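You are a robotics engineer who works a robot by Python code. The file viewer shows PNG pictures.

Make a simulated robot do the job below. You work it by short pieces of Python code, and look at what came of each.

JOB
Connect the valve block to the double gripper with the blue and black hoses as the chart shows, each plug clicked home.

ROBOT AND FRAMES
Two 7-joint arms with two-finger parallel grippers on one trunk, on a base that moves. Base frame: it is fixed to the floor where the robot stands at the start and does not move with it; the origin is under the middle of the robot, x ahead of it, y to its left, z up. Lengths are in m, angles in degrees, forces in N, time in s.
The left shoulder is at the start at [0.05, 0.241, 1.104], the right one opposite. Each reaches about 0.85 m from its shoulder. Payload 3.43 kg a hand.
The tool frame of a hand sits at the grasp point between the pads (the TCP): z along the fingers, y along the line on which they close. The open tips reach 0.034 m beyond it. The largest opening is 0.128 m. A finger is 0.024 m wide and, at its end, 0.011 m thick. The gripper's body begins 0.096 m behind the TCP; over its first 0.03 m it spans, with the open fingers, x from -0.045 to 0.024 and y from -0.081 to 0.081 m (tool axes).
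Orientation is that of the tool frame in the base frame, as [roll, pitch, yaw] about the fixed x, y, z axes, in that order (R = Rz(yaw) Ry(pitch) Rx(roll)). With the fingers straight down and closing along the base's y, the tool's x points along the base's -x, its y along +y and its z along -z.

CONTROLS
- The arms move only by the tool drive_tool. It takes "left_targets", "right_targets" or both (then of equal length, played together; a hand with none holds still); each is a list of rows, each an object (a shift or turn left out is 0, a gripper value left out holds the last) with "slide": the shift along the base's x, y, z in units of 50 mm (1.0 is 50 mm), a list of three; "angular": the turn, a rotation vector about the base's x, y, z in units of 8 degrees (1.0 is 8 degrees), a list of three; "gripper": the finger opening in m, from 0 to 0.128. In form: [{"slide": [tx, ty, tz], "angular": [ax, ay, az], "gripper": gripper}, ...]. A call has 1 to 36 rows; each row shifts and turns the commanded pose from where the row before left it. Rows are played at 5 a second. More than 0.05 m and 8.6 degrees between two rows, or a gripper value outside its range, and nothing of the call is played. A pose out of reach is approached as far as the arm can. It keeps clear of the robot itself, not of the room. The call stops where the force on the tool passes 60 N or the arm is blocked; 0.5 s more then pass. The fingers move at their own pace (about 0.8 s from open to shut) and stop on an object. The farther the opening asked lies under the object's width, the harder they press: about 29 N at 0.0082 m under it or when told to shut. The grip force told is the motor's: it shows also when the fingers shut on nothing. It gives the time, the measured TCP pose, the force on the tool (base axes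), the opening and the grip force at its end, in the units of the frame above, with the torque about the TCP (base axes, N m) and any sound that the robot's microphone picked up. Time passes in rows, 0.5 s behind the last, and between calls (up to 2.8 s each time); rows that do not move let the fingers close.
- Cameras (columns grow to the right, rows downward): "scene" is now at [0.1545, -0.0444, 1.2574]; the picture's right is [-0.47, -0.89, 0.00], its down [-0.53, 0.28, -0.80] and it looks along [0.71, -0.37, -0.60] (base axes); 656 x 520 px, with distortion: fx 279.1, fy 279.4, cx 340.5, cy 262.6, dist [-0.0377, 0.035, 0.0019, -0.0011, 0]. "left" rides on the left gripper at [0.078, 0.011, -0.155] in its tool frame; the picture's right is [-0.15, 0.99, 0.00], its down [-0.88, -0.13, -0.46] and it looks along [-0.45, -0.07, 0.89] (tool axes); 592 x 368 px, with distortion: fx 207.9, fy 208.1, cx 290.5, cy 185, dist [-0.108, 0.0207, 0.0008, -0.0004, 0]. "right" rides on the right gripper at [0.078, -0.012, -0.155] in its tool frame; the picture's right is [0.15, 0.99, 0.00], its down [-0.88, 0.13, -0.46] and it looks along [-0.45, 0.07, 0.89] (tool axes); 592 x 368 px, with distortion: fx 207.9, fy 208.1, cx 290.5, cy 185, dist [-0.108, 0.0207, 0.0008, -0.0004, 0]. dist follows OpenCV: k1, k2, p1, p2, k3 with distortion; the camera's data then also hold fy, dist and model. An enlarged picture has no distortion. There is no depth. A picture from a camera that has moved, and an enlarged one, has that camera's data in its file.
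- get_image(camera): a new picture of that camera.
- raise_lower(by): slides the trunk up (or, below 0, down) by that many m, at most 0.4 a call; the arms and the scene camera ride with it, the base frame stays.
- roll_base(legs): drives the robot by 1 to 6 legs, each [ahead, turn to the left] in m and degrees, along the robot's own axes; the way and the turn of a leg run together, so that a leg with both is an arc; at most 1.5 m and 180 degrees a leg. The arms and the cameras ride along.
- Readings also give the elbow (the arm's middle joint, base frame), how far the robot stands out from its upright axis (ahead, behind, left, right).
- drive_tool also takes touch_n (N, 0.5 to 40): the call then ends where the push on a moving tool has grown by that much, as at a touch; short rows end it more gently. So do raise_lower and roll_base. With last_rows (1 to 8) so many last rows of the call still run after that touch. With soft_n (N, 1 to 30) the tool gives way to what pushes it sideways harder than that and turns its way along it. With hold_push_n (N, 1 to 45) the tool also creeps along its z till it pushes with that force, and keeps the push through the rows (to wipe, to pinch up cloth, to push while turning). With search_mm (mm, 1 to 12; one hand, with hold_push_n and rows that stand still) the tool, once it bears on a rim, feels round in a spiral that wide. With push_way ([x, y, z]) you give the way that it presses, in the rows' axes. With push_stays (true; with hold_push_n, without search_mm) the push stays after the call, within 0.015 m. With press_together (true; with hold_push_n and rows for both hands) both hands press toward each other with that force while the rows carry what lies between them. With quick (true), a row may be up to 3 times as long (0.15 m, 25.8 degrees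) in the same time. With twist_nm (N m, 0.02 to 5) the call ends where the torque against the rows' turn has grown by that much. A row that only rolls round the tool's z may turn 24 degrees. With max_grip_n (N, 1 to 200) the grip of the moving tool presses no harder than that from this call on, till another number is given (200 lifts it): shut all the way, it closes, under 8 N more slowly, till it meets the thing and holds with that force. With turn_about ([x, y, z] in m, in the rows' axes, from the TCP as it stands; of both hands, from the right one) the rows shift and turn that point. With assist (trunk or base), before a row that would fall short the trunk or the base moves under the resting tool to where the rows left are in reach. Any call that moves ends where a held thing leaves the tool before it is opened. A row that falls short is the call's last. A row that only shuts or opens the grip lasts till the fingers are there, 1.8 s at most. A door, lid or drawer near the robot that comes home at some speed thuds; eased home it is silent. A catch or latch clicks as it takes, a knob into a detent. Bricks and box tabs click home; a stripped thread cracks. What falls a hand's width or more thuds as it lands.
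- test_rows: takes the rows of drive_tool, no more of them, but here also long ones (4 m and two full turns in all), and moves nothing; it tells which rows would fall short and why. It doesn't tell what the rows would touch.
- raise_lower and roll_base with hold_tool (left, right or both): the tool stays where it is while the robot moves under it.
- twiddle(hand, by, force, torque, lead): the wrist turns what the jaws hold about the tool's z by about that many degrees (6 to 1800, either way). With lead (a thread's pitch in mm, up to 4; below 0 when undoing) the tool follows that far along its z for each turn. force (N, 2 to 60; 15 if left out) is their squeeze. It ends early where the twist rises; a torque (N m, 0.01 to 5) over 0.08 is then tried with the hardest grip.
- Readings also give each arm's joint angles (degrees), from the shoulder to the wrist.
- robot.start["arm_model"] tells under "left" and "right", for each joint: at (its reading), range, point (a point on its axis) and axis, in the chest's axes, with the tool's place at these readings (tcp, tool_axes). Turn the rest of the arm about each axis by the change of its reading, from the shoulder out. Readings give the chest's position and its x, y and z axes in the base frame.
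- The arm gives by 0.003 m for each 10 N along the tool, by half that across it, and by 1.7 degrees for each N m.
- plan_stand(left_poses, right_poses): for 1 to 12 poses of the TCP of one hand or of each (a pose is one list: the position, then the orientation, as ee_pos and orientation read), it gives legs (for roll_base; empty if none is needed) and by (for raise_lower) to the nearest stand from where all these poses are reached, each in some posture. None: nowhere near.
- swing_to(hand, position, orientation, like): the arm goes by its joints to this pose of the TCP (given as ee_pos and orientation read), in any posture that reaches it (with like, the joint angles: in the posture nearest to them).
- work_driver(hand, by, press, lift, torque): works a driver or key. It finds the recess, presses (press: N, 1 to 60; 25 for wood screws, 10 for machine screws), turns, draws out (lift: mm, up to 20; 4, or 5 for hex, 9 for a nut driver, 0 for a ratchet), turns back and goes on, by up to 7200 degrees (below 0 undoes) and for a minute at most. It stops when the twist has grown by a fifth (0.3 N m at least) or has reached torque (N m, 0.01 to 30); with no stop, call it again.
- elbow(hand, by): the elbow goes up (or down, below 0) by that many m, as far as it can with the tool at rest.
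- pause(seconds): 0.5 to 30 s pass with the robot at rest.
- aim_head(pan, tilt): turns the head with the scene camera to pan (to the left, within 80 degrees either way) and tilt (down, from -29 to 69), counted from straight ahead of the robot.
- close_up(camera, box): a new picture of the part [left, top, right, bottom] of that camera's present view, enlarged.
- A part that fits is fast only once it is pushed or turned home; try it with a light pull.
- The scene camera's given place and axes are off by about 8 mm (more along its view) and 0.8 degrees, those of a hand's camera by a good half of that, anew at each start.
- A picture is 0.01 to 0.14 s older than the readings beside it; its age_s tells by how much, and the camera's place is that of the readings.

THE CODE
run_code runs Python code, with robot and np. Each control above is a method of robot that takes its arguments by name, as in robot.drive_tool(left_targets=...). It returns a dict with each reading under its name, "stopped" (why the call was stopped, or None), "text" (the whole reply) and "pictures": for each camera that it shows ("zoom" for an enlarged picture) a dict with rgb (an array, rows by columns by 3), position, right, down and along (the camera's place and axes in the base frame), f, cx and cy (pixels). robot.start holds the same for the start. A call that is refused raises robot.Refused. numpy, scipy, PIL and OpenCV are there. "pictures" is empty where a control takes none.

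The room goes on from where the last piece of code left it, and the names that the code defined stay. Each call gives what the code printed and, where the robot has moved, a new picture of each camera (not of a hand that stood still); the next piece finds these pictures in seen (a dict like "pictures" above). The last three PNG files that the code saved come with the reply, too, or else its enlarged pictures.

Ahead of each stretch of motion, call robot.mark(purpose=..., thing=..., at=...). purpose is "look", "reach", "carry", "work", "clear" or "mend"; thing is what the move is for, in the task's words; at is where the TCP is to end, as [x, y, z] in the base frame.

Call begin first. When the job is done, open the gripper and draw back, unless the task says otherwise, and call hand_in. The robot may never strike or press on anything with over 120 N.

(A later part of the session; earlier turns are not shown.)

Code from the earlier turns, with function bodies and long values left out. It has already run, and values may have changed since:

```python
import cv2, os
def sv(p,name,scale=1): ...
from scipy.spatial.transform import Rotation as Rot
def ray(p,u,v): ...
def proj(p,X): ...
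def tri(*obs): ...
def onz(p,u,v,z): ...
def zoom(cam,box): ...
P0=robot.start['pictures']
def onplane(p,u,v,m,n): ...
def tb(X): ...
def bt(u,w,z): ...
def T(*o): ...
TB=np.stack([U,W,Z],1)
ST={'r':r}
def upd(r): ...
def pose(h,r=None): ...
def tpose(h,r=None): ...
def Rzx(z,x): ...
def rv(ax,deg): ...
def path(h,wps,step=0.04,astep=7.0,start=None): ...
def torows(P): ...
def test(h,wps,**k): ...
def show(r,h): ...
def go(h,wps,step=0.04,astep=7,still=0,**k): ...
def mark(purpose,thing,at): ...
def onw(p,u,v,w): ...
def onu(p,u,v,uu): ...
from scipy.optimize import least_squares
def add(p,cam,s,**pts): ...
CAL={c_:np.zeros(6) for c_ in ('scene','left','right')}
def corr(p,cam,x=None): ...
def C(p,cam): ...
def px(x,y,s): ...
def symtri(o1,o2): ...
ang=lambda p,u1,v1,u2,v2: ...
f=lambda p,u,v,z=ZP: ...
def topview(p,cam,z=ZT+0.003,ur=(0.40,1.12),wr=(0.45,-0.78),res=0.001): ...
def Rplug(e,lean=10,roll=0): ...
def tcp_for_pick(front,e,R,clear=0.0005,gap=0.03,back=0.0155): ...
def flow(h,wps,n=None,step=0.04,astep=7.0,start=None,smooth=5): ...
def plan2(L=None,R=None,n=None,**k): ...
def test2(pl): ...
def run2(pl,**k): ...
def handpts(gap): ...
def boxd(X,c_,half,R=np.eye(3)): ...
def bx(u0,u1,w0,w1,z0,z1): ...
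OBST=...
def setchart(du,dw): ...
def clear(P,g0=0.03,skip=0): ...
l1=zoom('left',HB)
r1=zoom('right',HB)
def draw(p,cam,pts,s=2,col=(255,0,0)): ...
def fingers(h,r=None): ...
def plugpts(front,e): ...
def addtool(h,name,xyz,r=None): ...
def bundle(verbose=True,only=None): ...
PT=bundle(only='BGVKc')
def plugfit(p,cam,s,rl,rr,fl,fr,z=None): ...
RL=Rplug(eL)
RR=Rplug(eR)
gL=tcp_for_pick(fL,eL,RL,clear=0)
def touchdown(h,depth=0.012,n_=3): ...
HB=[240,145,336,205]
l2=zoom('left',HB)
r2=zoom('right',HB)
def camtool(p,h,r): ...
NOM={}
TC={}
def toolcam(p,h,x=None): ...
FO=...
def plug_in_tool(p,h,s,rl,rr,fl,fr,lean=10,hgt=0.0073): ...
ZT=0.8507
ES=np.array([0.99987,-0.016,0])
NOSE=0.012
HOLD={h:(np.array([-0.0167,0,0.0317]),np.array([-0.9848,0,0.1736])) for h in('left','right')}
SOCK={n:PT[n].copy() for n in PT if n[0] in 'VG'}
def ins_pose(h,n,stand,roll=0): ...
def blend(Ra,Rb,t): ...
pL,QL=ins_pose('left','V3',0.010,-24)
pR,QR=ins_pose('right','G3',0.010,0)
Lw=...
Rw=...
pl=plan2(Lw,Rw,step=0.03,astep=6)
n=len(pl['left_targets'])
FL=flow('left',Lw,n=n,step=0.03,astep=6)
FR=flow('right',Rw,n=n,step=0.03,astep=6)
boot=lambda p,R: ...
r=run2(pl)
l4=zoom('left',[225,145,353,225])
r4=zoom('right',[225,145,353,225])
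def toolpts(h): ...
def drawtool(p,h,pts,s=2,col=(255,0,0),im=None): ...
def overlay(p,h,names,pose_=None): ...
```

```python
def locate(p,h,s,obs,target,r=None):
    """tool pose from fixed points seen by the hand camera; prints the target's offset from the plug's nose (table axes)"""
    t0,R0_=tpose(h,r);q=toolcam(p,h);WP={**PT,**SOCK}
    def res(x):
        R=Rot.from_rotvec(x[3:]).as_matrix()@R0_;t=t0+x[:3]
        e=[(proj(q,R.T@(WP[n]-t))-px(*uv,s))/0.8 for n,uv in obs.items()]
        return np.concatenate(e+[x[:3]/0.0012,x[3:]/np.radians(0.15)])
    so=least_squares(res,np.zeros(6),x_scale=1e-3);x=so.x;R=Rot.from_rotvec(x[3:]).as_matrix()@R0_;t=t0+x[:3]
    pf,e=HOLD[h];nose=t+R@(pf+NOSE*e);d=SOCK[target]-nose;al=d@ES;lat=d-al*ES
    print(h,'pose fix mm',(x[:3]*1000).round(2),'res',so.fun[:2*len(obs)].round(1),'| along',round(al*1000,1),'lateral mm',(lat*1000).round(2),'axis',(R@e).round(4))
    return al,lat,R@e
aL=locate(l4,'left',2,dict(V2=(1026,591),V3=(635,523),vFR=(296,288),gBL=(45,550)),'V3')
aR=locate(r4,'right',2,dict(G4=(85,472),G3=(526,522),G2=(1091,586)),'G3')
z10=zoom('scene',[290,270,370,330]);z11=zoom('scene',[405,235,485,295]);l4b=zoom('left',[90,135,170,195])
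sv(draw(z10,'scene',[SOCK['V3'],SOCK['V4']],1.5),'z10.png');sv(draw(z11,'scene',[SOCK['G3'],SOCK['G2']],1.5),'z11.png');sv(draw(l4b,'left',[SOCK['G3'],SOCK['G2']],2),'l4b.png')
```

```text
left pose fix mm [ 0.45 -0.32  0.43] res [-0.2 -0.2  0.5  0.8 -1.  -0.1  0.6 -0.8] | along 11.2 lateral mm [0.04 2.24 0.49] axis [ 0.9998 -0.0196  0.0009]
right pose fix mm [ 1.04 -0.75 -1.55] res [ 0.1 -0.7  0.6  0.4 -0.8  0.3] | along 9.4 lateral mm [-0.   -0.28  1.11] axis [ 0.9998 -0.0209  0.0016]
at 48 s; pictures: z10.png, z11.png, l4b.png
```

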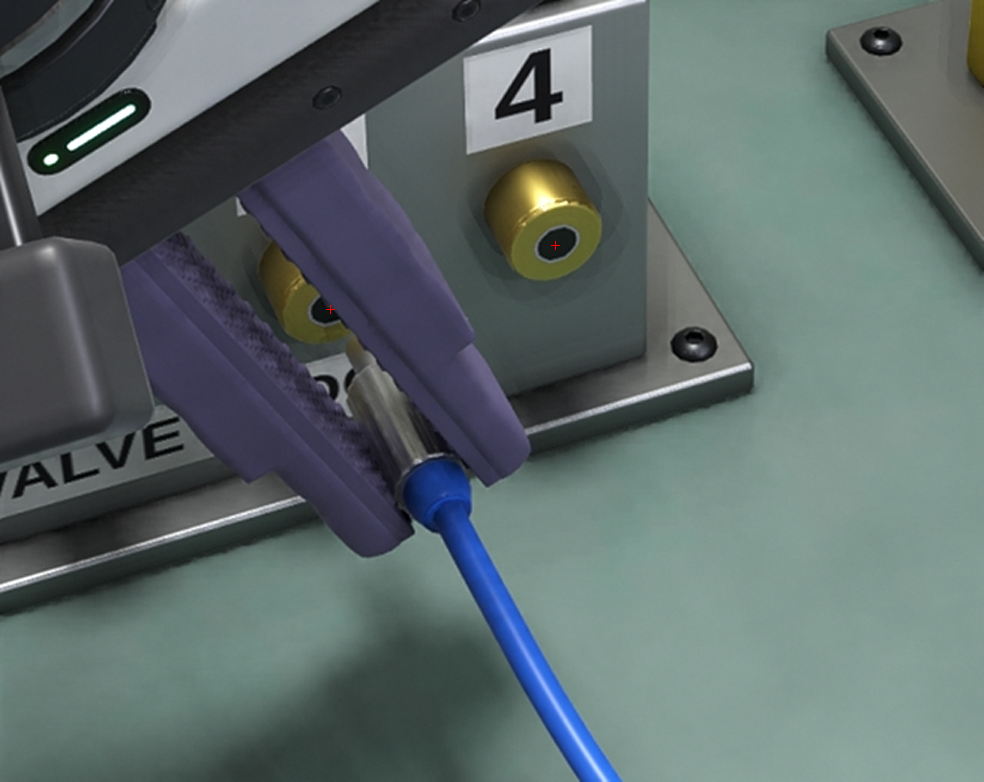

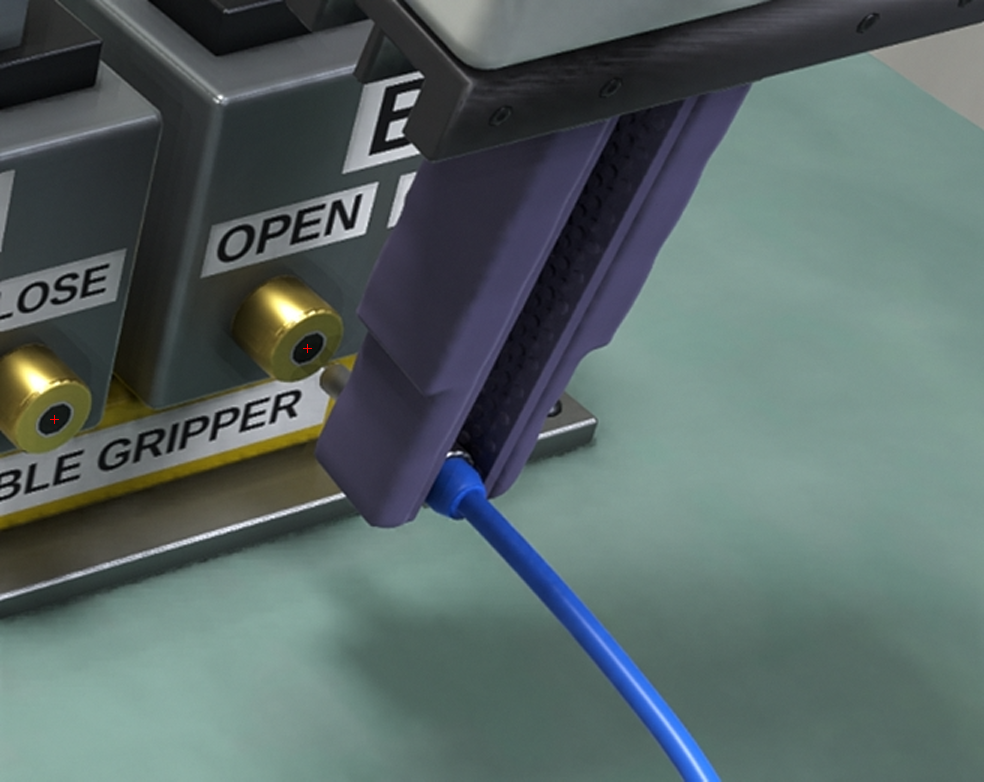

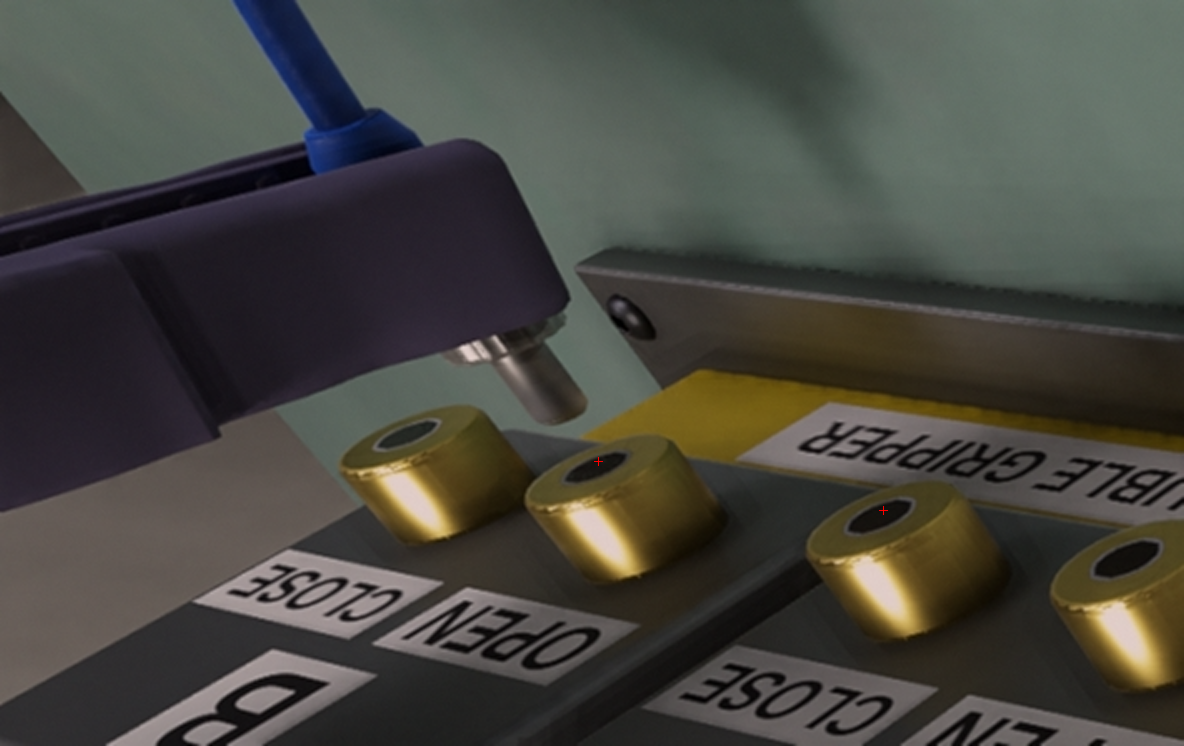

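```python
q=C(l4b,'left');h_=onw(q,*px(595,467,2),-0.4661);n_=onw(q,*px(559,409,2),-0.4658);print('hole-nose',(h_-n_)*1000, 'boot',(h_-onw(q,*px(340,125,2),-0.4652))*1000)
def relerr(p,cam,s,hole_uv,nose_uv,target,al):
    q=C(p,cam);u0=SOCK[target][0]
    d=onu(q,*px(*hole_uv,s),u0)-onu(q,*px(*nose_uv,s),u0-al);return ((d-(d@ES)*ES)*1000).round(2)
print('scene R',relerr(z11,'scene',1.5,(308,348),(335,378),'G3',0.0094))
print('scene L',relerr(z10,'scene',1.5,(328,309),(360,350),'V3',0.0112))
```

```text
hole-nose [ 9.6325 -0.3     0.9183] boot [54.786  -0.9     1.1669]
scene R [0.01 0.53 1.78]
scene L [0.04 2.43 1.54]
at 48 s; pictures: none, as the robot has not moved
```

```python
def rel(d): return {'slide':[float(v) for v in TB@np.array(d,float)/0.05]}
PW=[float(v) for v in TB@ES]
dL=np.array([0,0.0022,0.0007])+0.008*ES;dR=np.array([0,-0.0002,0.0011])+0.0065*ES
mark('work','blue hose',ins_pose('right','G3',-0.012)[0])
r=upd(robot.drive_tool(left_targets=[rel(dL/2)]*2,right_targets=[rel(dR/2)]*2))
def depth(h,n,r=None):
    t,R=tpose(h,r);pf,e=HOLD[h];d=t+R@(pf+NOSE*e)-SOCK[n];print('nose in by mm',round(d@ES*1000,1),'lateral',((d-(d@ES)*ES)*1000).round(1));return d@ES
def press(h,n,F=20,search=3,rows=8):
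    r=upd(robot.drive_tool(**{h+'_targets':[{'slide':[0,0,0]}]*rows},hold_push_n=F,search_mm=search,push_way=PW));show(r,h);depth(h,n);return r
r=press('right','G3')
r5=zoom('right',[225,145,353,225]);l4b=zoom('left',[85,135,165,195]);sv(r5,'r1.png',1.5);sv(l4b,'l4b.png',1.5)
```

```text
right tcp [ 0.7606 -0.4645  0.9386] z [ 0.172 -0.009 -0.985] x [-0.985  0.022 -0.172] F [ 0.5  0.6 -0.7] M [-0.03 -0.01  0.02] gap 0.0134 grip 28.8 q [87.3, 59.4, -95.1, 65.5, -89.8, 72.9, -172.4] elbow [ 0.423 -0.474  1.208] stopped None
   > right hand out of reach, approached as far as the arm can: row 2, 3, 4, 5, 6, 7, 8 (row 2: joint 7 at its end (1 is at the shoulder); short by 0.0 m and 0.0 degrees)
   > right joints allow a turn about the tool's z of: [340.0, 0.0]
nose in by mm -5.2 lateral [ 0.   0.5 -0.8]
at 61 s; pictures: scene, right, left, r1.png, l4b.png
```

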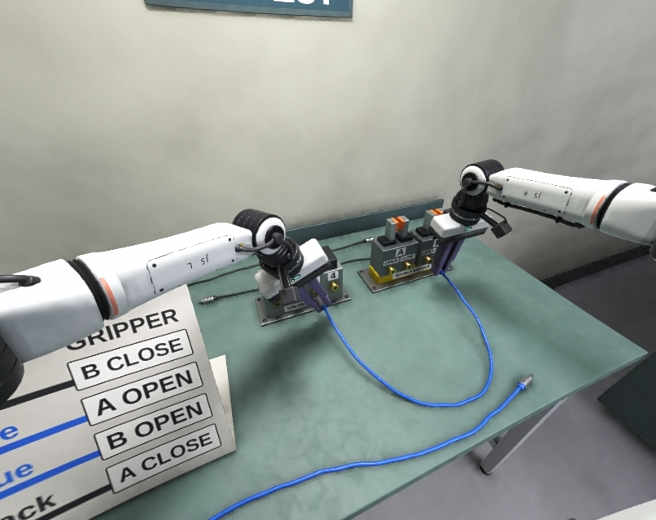

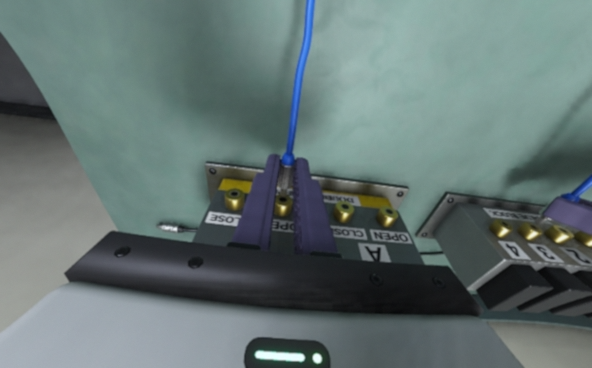

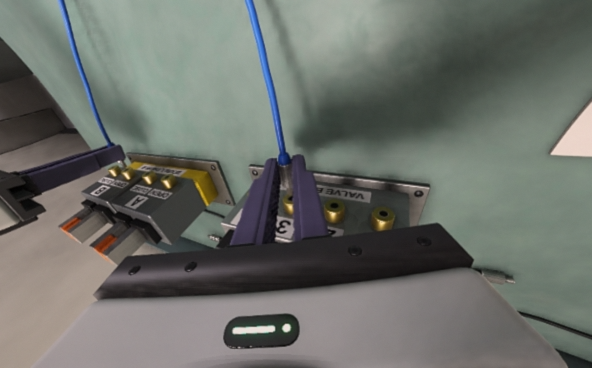

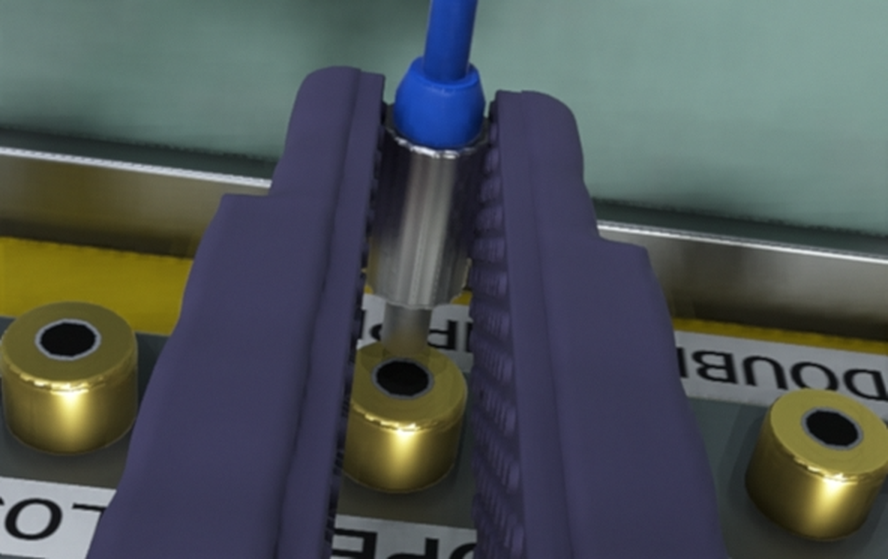

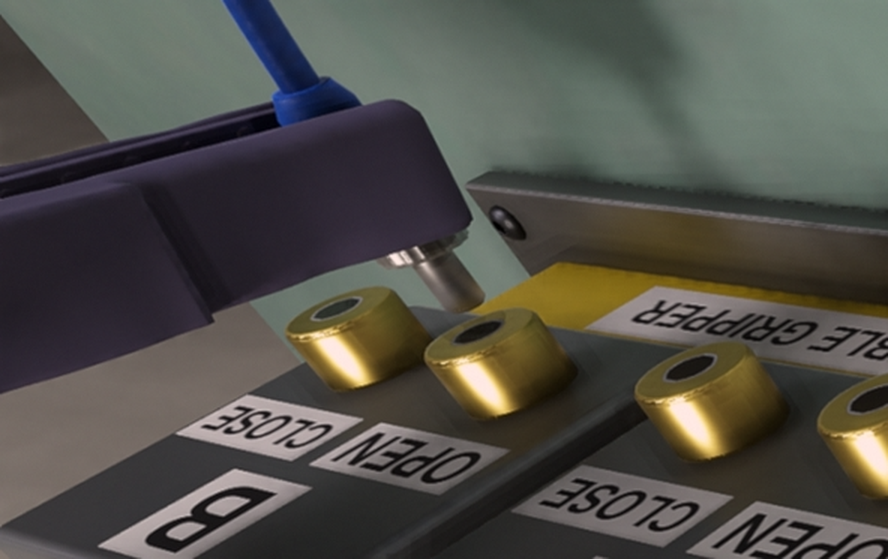

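```python
AM=robot.start['arm_model']
def fk(h,q):
    m=AM[h];R=np.eye(3);t=np.zeros(3);pts=[]
    for i in range(7):
        a_=np.array(m['axis'][i],float);p_=np.array(m['point'][i],float);pts.append(R@p_+t)
        Ri=rv(a_,q[i]-m['at'][i]);t=t+R@(p_-Ri@p_);R=R@Ri
    return R@np.array(m['tcp'])+t,R@np.array(m['tool_axes'],float).T,pts
def chest(r=None):
    r=r or ST['r'];return TB.T@np.array(r['chest position']),TB.T@np.array(r['chest axes'],float).T
def ik(h,p,R,q0,ch=None,wq=0.002,elz=None):
    c0,Rc_=ch or chest();pc=Rc_.T@(np.array(p)-c0);Rt=Rc_.T@R;rg=np.array(AM[h]['range'])
    q0=np.array(q0,float)
    def res(q):
        t,Rr,pts=fk(h,q);e=[(t-pc)*1000,Rot.from_matrix(Rr@Rt.T).as_rotvec()*300,(q-q0)*wq]
        if elz is not None: e.append([(pts[3][2]+c0[2]-elz)*20])
        return np.concatenate(e)
    s=least_squares(res,np.clip(q0,rg[:,0]-14,rg[:,1]+14),bounds=(rg[:,0]-15,rg[:,1]+15))
    return s.x.round(0),round(float(np.linalg.norm(s.fun[:6])),1),(c0+Rc_@fk(h,s.x)[2][3]).round(3)
q0=ST['r']['right_joint angles'];c0,Rc_=chest();t,R,_=fk('right',q0);print(c0+Rc_@t,tpose('right')[0])
for roll in(0,-10,-20,10):
    for elz in(1.15,1.21,1.27):
        print(roll,elz,ik('right',*ins_pose('right','G3',-0.012,roll),q0,elz=elz))
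```

```text
[ 0.759  -0.4648  0.9374] [ 0.7606 -0.4645  0.9386]
0 1.15 (array([  68.,   52.,  -57.,   58., -110.,   85., -178.]), 0.0, array([ 0.437, -0.452,  1.15 ]))
0 1.21 (array([  88.,   55.,  -97.,   58.,  -87.,   72., -176.]), 0.0, array([ 0.439, -0.46 ,  1.21 ]))
0 1.27 (array([ 108.,   49., -137.,   58.,  -61.,   59., -180.]), 0.0, array([ 0.453, -0.442,  1.269]))
-10 1.15 (array([  68.,   52.,  -61.,   66., -118.,   86., -171.]), 0.0, array([ 0.439, -0.45 ,  1.15 ]))
-10 1.21 (array([  89.,   54.,  -98.,   66.,  -99.,   74., -166.]), 0.0, array([ 0.442, -0.457,  1.21 ]))
-10 1.27 (array([ 108.,   49., -133.,   66.,  -79.,   61., -167.]), 0.0, array([ 0.455, -0.44 ,  1.27 ]))
-20 1.15 (array([  69.,   51.,  -67.,   71., -126.,   88., -164.]), 0.0, array([ 0.446, -0.445,  1.15 ]))
-20 1.21 (array([  89.,   52., -100.,   71., -110.,   77., -158.]), 0.0, array([ 0.452, -0.449,  1.21 ]))
-20 1.27 (array([ 107.,   46., -133.,   71.,  -92.,   64., -155.]), 0.0, array([ 0.465, -0.43 ,  1.27 ]))
10 1.15 (array([  68.,   51.,  -53.,   48., -102.,   86., -187.]), 0.0, array([ 0.442, -0.447,  1.15 ]))
10 1.21 (array([  87.,   54.,  -95.,   48.,  -75.,   74., -187.]), 0.0, array([ 0.442, -0.457,  1.204]))
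10 1.27 (array([  87.,   54.,  -96.,   48.,  -74.,   74., -187.]), 0.2, array([ 0.442, -0.457,  1.205]))
at 61 s; pictures: none, as the robot has not moved
```

```python
def relrows(h,dp,roll=0,n=3,Rx=None):
    t,R=tpose(h);pf,e=HOLD[h];nose=t+R@(pf+NOSE*e);P=[]
    for i in range(n+1):
        Q=rv(ES,roll*i/n) if Rx is None else Rot.from_rotvec(Rot.from_matrix(Rx).as_rotvec()*i/n).as_matrix()
        P.append((nose+Q@(t-nose)+np.array(dp)*i/n,Q@R,None))
    return torows(P)
mark('mend','blue hose',ins_pose('right','G3',0.004,-15)[0])
r=upd(robot.drive_tool(right_targets=relrows('right',[0,0,0.001],-15,4)));show(r,'right');depth('right','G3');depth('left','V3')
SB=[225,145,353,225]
r5=zoom('right',SB);l5=zoom('left',SB);l5b=zoom('left',[85,135,165,195]);sv(overlay(r5,'right',['G2','G3','G4']),'r1.png');sv(overlay(l5,'left',['V2','V3']),'l1.png');sv(l5b,'l4b.png',2)
```

```text
right tcp [ 0.7624 -0.4572  0.9378] z [ 0.167 -0.264 -0.95 ] x [-0.986 -0.029 -0.165] F [-0.1  0.2 -1.1] M [-0.02  0.01 -0.02] gap 0.0134 grip 28.9 q [90.3, 56.2, -102.4, 74.0, -104.7, 74.3, -158.7] elbow [ 0.436 -0.465  1.219] stopped None
   > right joints allow a turn about the tool's z of: [330.0, -10.0]
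nose in by mm -3.5 lateral [ 0.   0.8 -0.6]
nose in by mm -7.3 lateral [ 0.   1.1 -0.7]
at 62 s; pictures: scene, right, r1.png, l1.png, l4b.png
```

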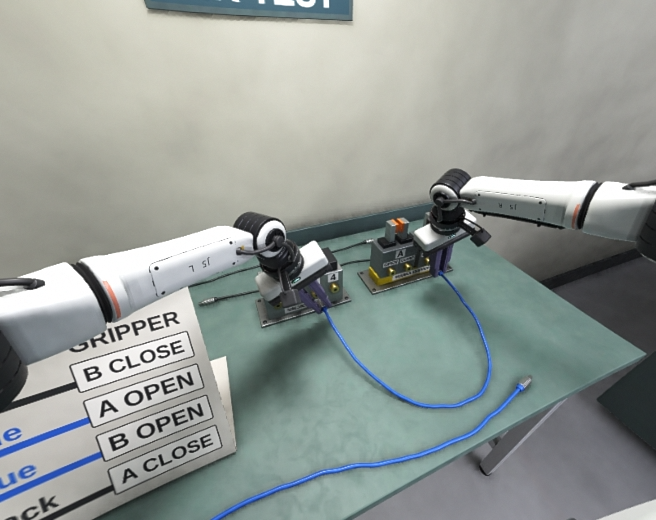

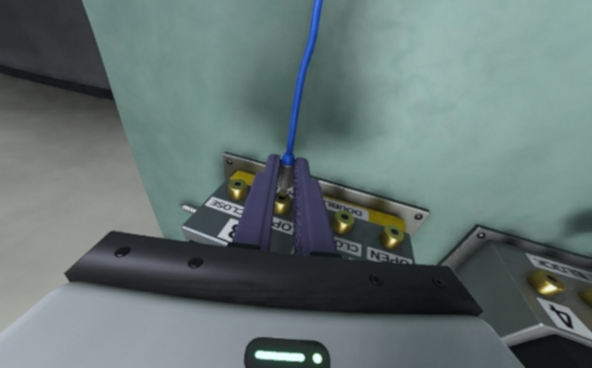

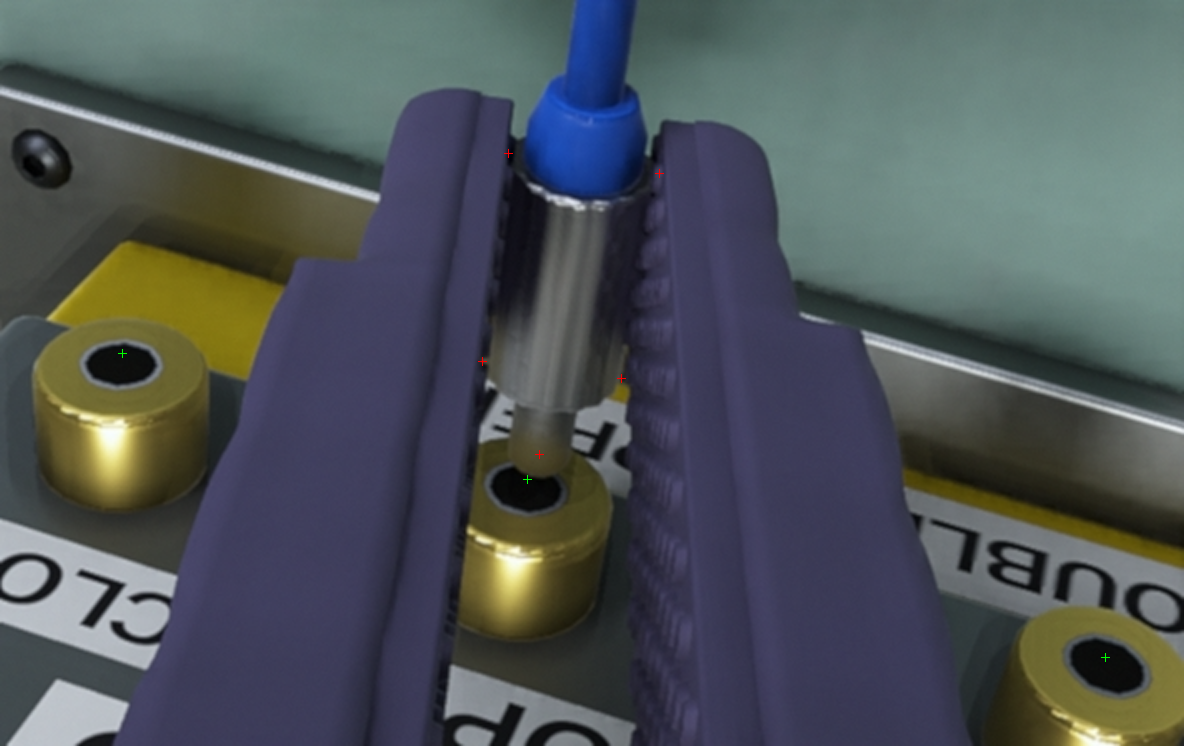

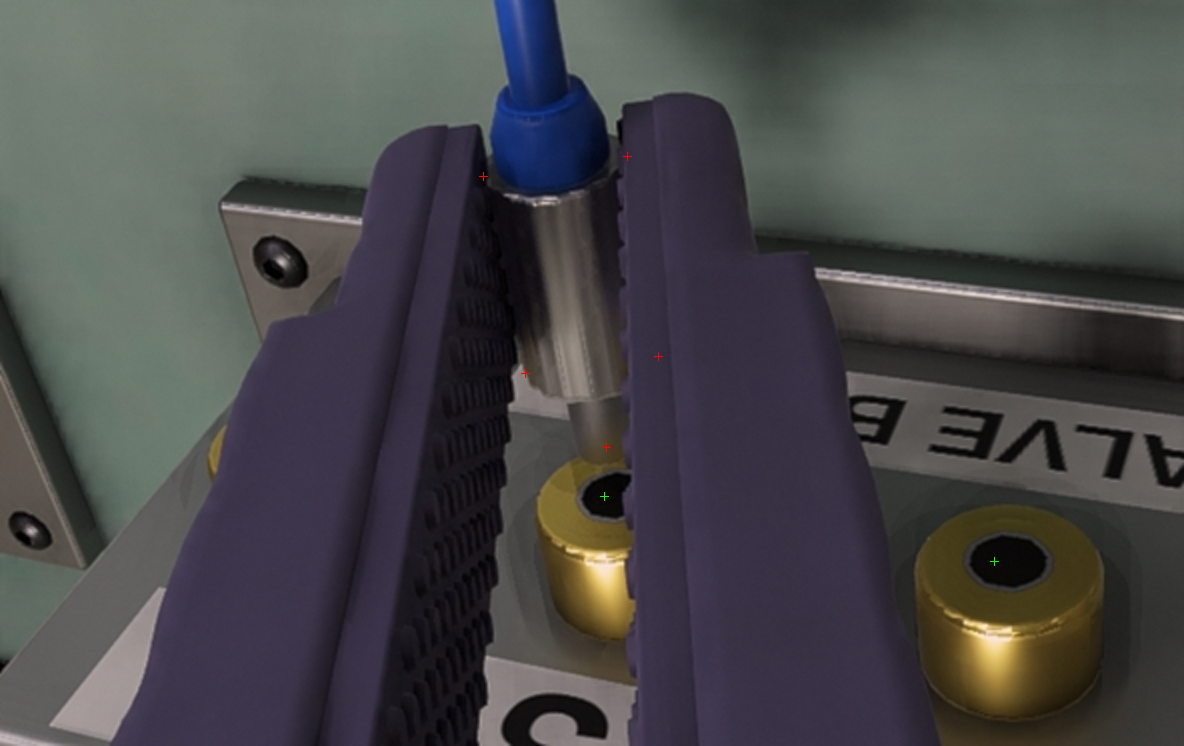

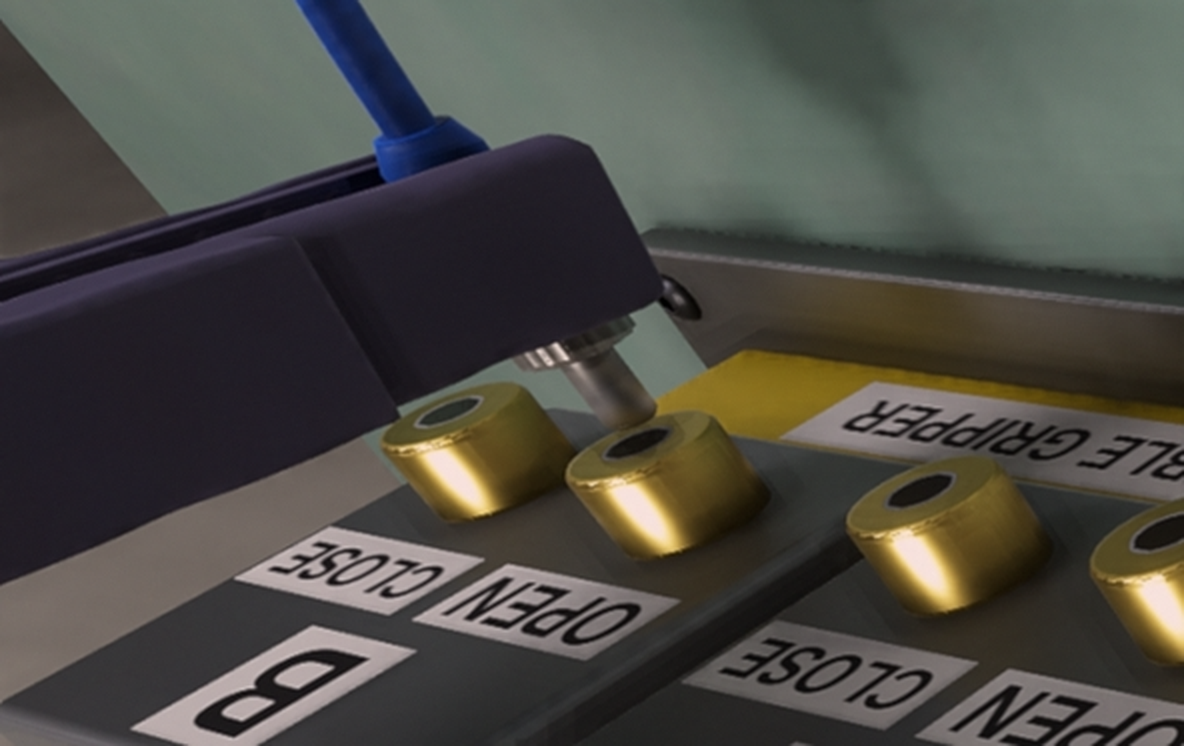

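```python
aL=locate(l5,'left',2,dict(V2=(1008,560),V3=(618,495),vFR=(279,263),gBL=(29,532)),'V3')
aR=locate(r5,'right',2,dict(G4=(121,364),G3=(526,488),G2=(1108,665),gFR=(42,160)),'G3')
q=C(l5b,'left');print((onw(q,*px(637,443,2),-0.4661)-onw(q,*px(629,412,2),-0.4655))*1000)
```

```text
left pose fix mm [-0.14 -1.38  0.72] res [ 0.3 -0.1 -0.2  0.2 -0.9  0.8  0.5 -1. ] | along 7.4 lateral mm [0.   0.3  0.01] axis [ 0.9998 -0.0166  0.0016]
right pose fix mm [-0.56 -0.22 -0.81] res [ 1.  -0.8  0.8  0.1 -0.6  0.5 -1.4 -0. ] | along 4.1 lateral mm [-0.01 -0.44  1.39] axis [ 0.9998 -0.0203 -0.0024]
[ 4.5486 -0.6     1.5191]
at 62 s; pictures: none, as the robot has not moved
```

```python
mark('work','blue hose',ins_pose('right','G3',-0.012,-15)[0])
r=upd(robot.drive_tool(right_targets=[rel(np.array([0,-0.0004,0.0014])+0.001*ES)]))
r=press('right','G3')
r5=zoom('right',SB);l5b=zoom('left',[85,135,165,195]);sv(r5,'r1.png',1.5);sv(l5b,'l4b.png',1.5)
```

```text
right tcp [ 0.782  -0.4569  0.9402] z [ 0.07  -0.259 -0.963] x [-0.997 -0.003 -0.071] F [-4.  -0.1  0.9] M [-0.02  0.   -0.06] gap 0.0134 grip 29.4 q [89.5, 47.4, -101.3, 58.6, -99.9, 79.1, -166.0] elbow [ 0.473 -0.431  1.22 ] stopped stopped in row 8 (right hand): it sank and bears again, or is held from two sides; the commanded pose is now the measured one
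   > right joints allow a turn about the tool's z of: [340.0, 0.0]
   > the right tool went since the first touch: [0.0113, -0.0031, 0.0011]
   > heard: snap
   > stopped in row 8 (right hand): it sank and bears again, or is held from two sides; the commanded pose is now the measured one
nose in by mm 13.1 lateral [ 0.   0.8 -1.3]
at 67 s; pictures: scene, right, r1.png, l4b.png
```

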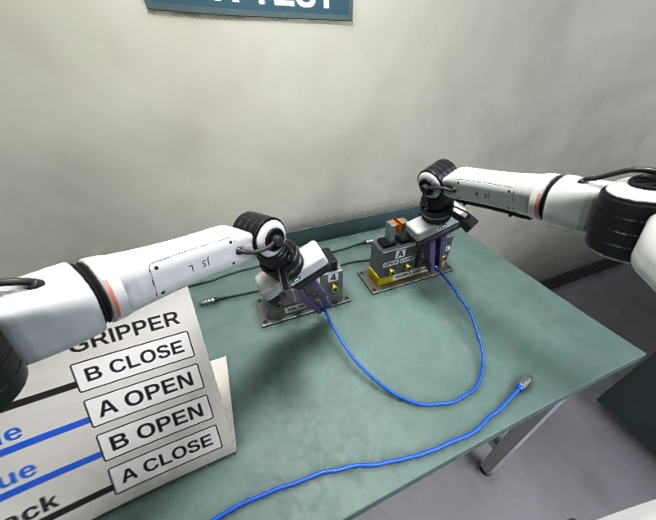

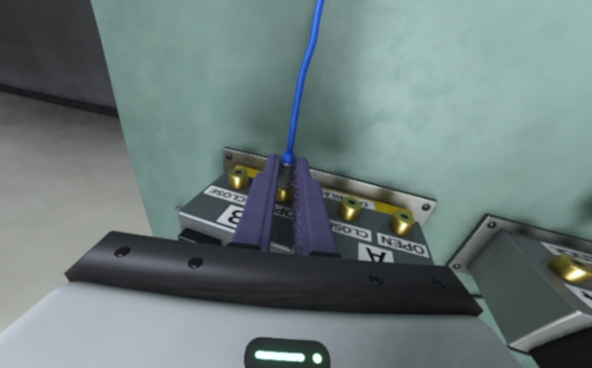

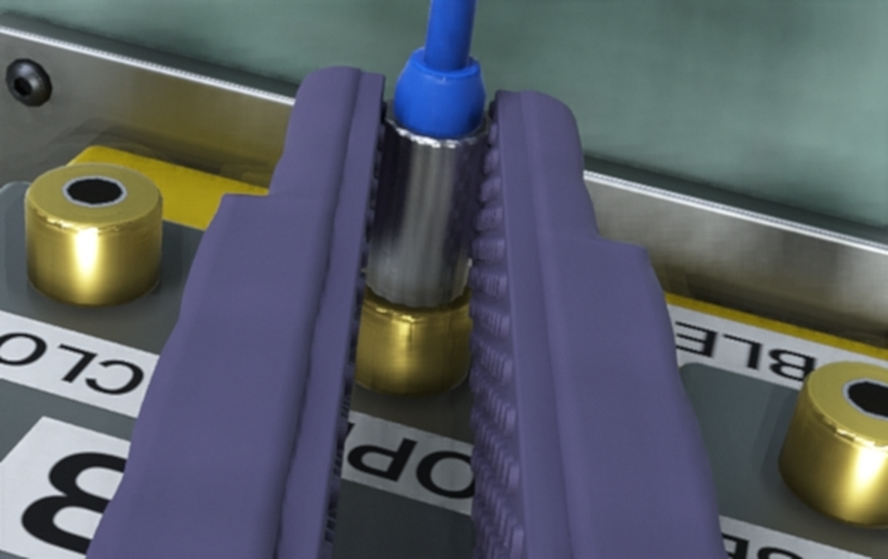

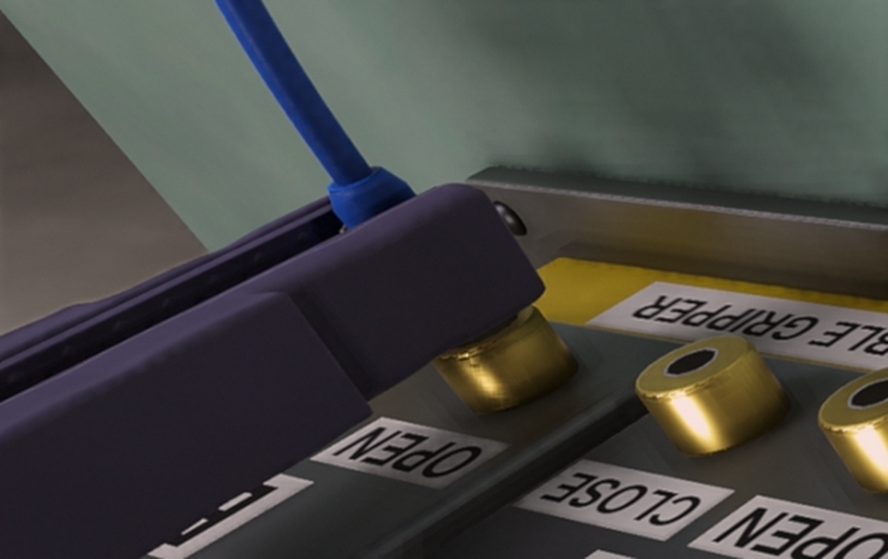

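```python
def pull(h,n,touch=7,mm=0.5,rows=10):
    d0=depth(h,n)
    r=upd(robot.drive_tool(**{h+'_targets':[rel(-mm/1000*ES)]*rows},touch_n=touch));show(r,h);depth(h,n);return r
r=pull('right','G3')
r5=zoom('right',SB);sv(r5,'r1.png',1.5)
```

```text
nose in by mm 13.1 lateral [ 0.   0.8 -1.3]
right tcp [ 0.7818 -0.457   0.9401] z [ 0.075 -0.257 -0.964] x [-0.997 -0.005 -0.077] F [ 2.8 -0.2 -0.4] M [-0.01 -0.08  0.04] gap 0.0134 grip 28.4 q [89.5, 47.9, -101.2, 59.3, -100.0, 78.8, -166.0] elbow [ 0.467 -0.431  1.215] stopped stopped in row 10 (right hand): the force on the tool changed by as much as was asked; the commanded pose now lies on the row's line, as far along as the tool got
   > right joints allow a turn about the tool's z of: [340.0, 0.0]
   > stopped in row 10 (right hand): the force on the tool changed by as much as was asked; the commanded pose now lies on the row's line, as far along as the tool got
nose in by mm 13.1 lateral [ 0.   0.8 -1.3]
at 69 s; pictures: scene, r1.png
```

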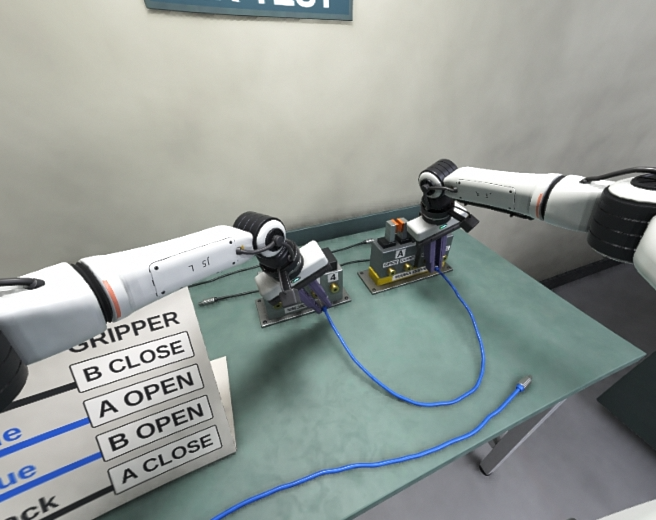

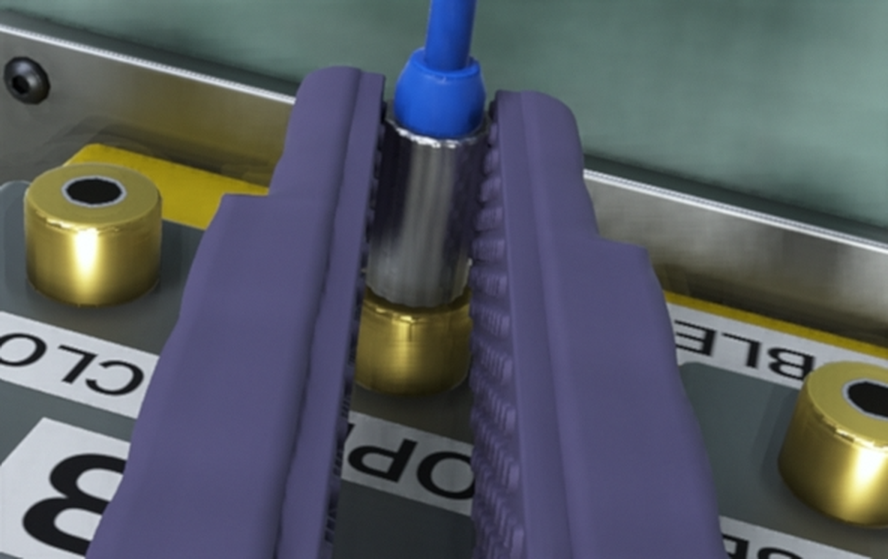

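```python
mark('work','blue hose',ins_pose('left','V3',-0.012,-24)[0])
r=press('left','V3',F=15)
l5=zoom('left',SB);sv(l5,'l1.png',1.5)
```

```text
left tcp [ 0.7841 -0.1333  0.9402] z [ 0.079 -0.396 -0.915] x [-0.997 -0.021 -0.077] F [-1.3  0.2 -0.1] M [ 0.   -0.04 -0.01] gap 0.0137 grip 29.2 q [84.0, -17.5, -95.9, 26.2, -74.1, 63.9, -139.9] elbow [0.531 0.153 1.196] stopped stopped in row 8 (left hand): it sank and bears again, or is held from two sides; the commanded pose is now the measured one
   > left hand out of reach, approached as far as the arm can: row 8 (row 8: the arm would meet the robot's body; short by 0.0 m and 0.0 degrees)
   > left joints allow a turn about the tool's z of: [30.0, -190.0]
   > the left tool went since the first touch: [0.0075, -0.0015, 0.0024]
   > stopped in row 8 (left hand): it sank and bears again, or is held from two sides; the commanded pose is now the measured one
nose in by mm 10.0 lateral [0.  0.6 0.5]
at 73 s; pictures: scene, left, l1.png
```

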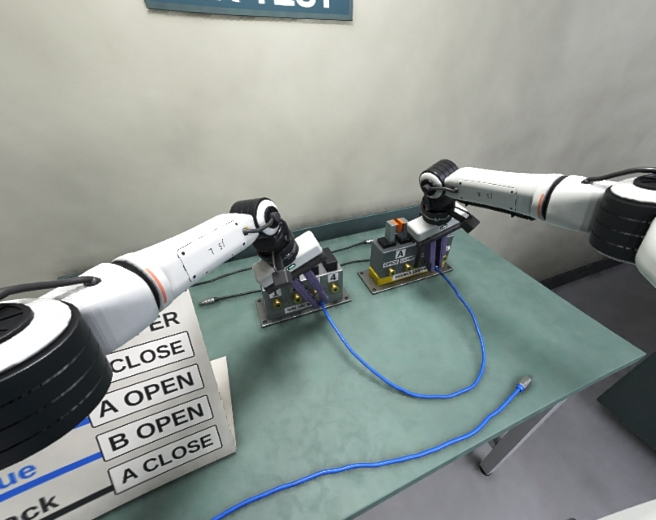

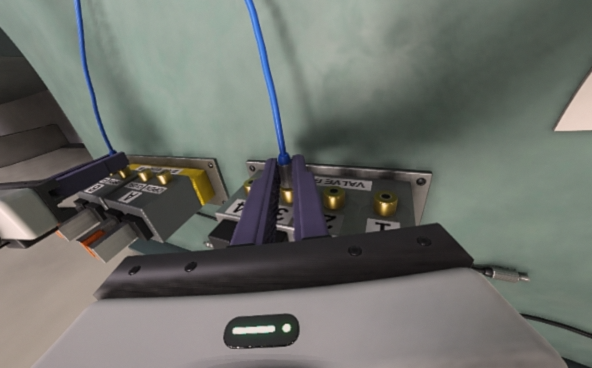

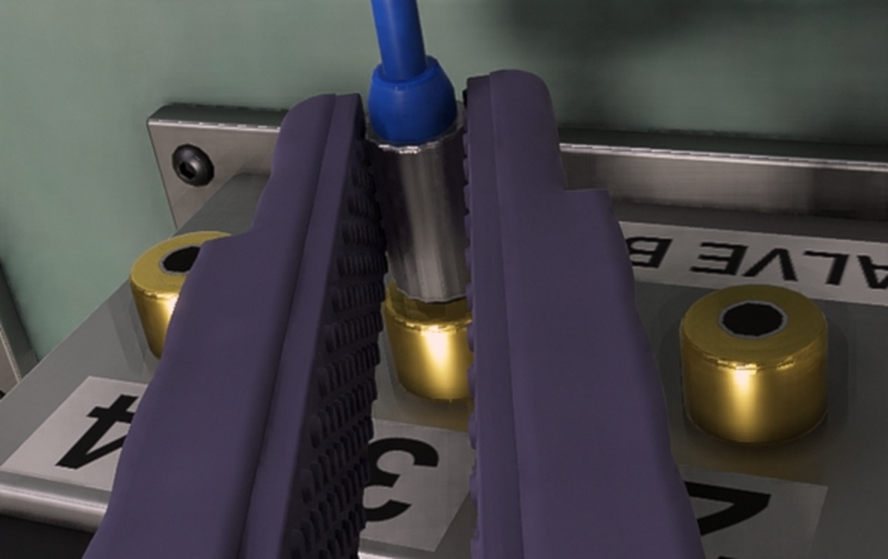

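```python
t,R=tpose('left');Rx=blend(R,QL,0.85)@R.T
pf,e=HOLD['left'];piv=t+R@(pf+0.005*e)
P=[(piv+blend(np.eye(3),Rx,i/3)@(t-piv)+0.001*ES*i/3,blend(np.eye(3),Rx,i/3)@R,None) for i in range(4)]
rows=torows(P)+[rel(0.0012*ES)]*12
print(robot.test_rows(left_targets=rows)['text'])
mark('work','blue hose',ins_pose('left','V3',-0.012,-24)[0])
r=upd(robot.drive_tool(left_targets=rows,touch_n=22));show(r,'left');depth('left','V3')
l5=zoom('left',SB);sv(l5,'l1.png',1.5)
```

```text
every row is in reach
left tcp [ 0.7864 -0.1339  0.9376] z [ 0.121 -0.401 -0.908] x [-0.993 -0.036 -0.117] F [-21.4   6.3   2.5] M [ 0.16  0.54 -0.14] gap 0.0137 grip 29.4 q [84.0, -15.8, -97.0, 30.3, -75.7, 60.6, -137.1] elbow [0.538 0.163 1.19 ] stopped None
   > left joints allow a turn about the tool's z of: [30.0, -310.0]
   > heard: snap
nose in by mm 13.7 lateral [ 0.   0.3 -0.7]
at 77 s; pictures: scene, l1.png
```

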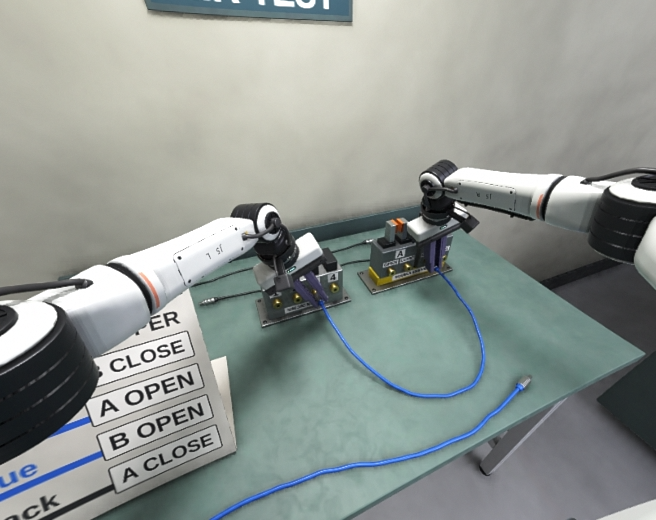

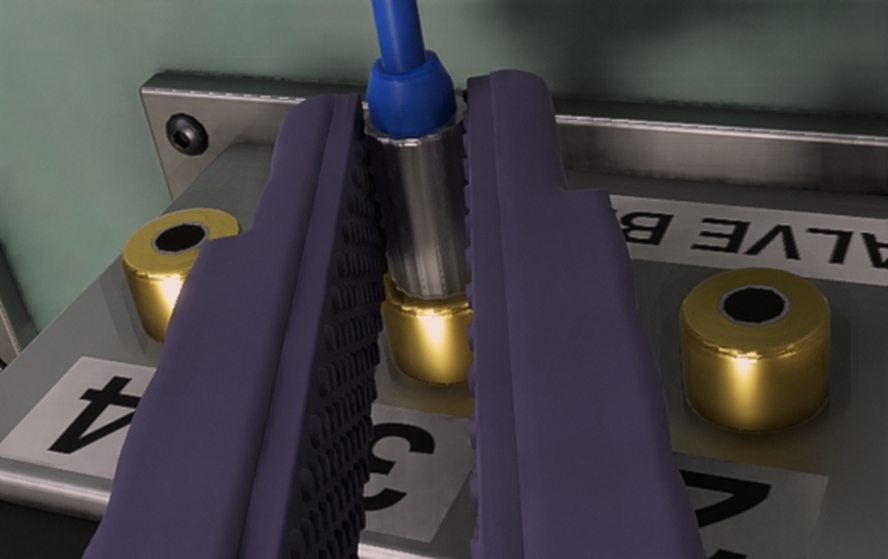

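```python
r=upd(robot.drive_tool(left_targets=[rel(-0.004*ES)]*3+[rel(-0.0012*ES)]*2+[rel([0,0,0])]*2));show(r,'left');depth('left','V3')
l5=zoom('left',SB);sv(l5,'l1.png',1.5)
z12=zoom('scene',[470,355,560,420]);sv(z12,'z12.png',1.8)
```

```text
left tcp [ 0.7852 -0.1339  0.9363] z [ 0.155 -0.409 -0.899] x [-0.988 -0.05  -0.148] F [ 5.9 -4.1 -2.4] M [-0.08  0.01 -0.12] gap 0.0136 grip 29.2 q [84.8, -12.1, -98.6, 38.7, -78.0, 56.9, -131.3] elbow [0.545 0.18  1.195] stopped None
   > left joints allow a turn about the tool's z of: [40.0, -310.0]
nose in by mm 13.4 lateral [ 0.   0.4 -0.9]
at 78 s; pictures: scene, l1.png, z12.png
```

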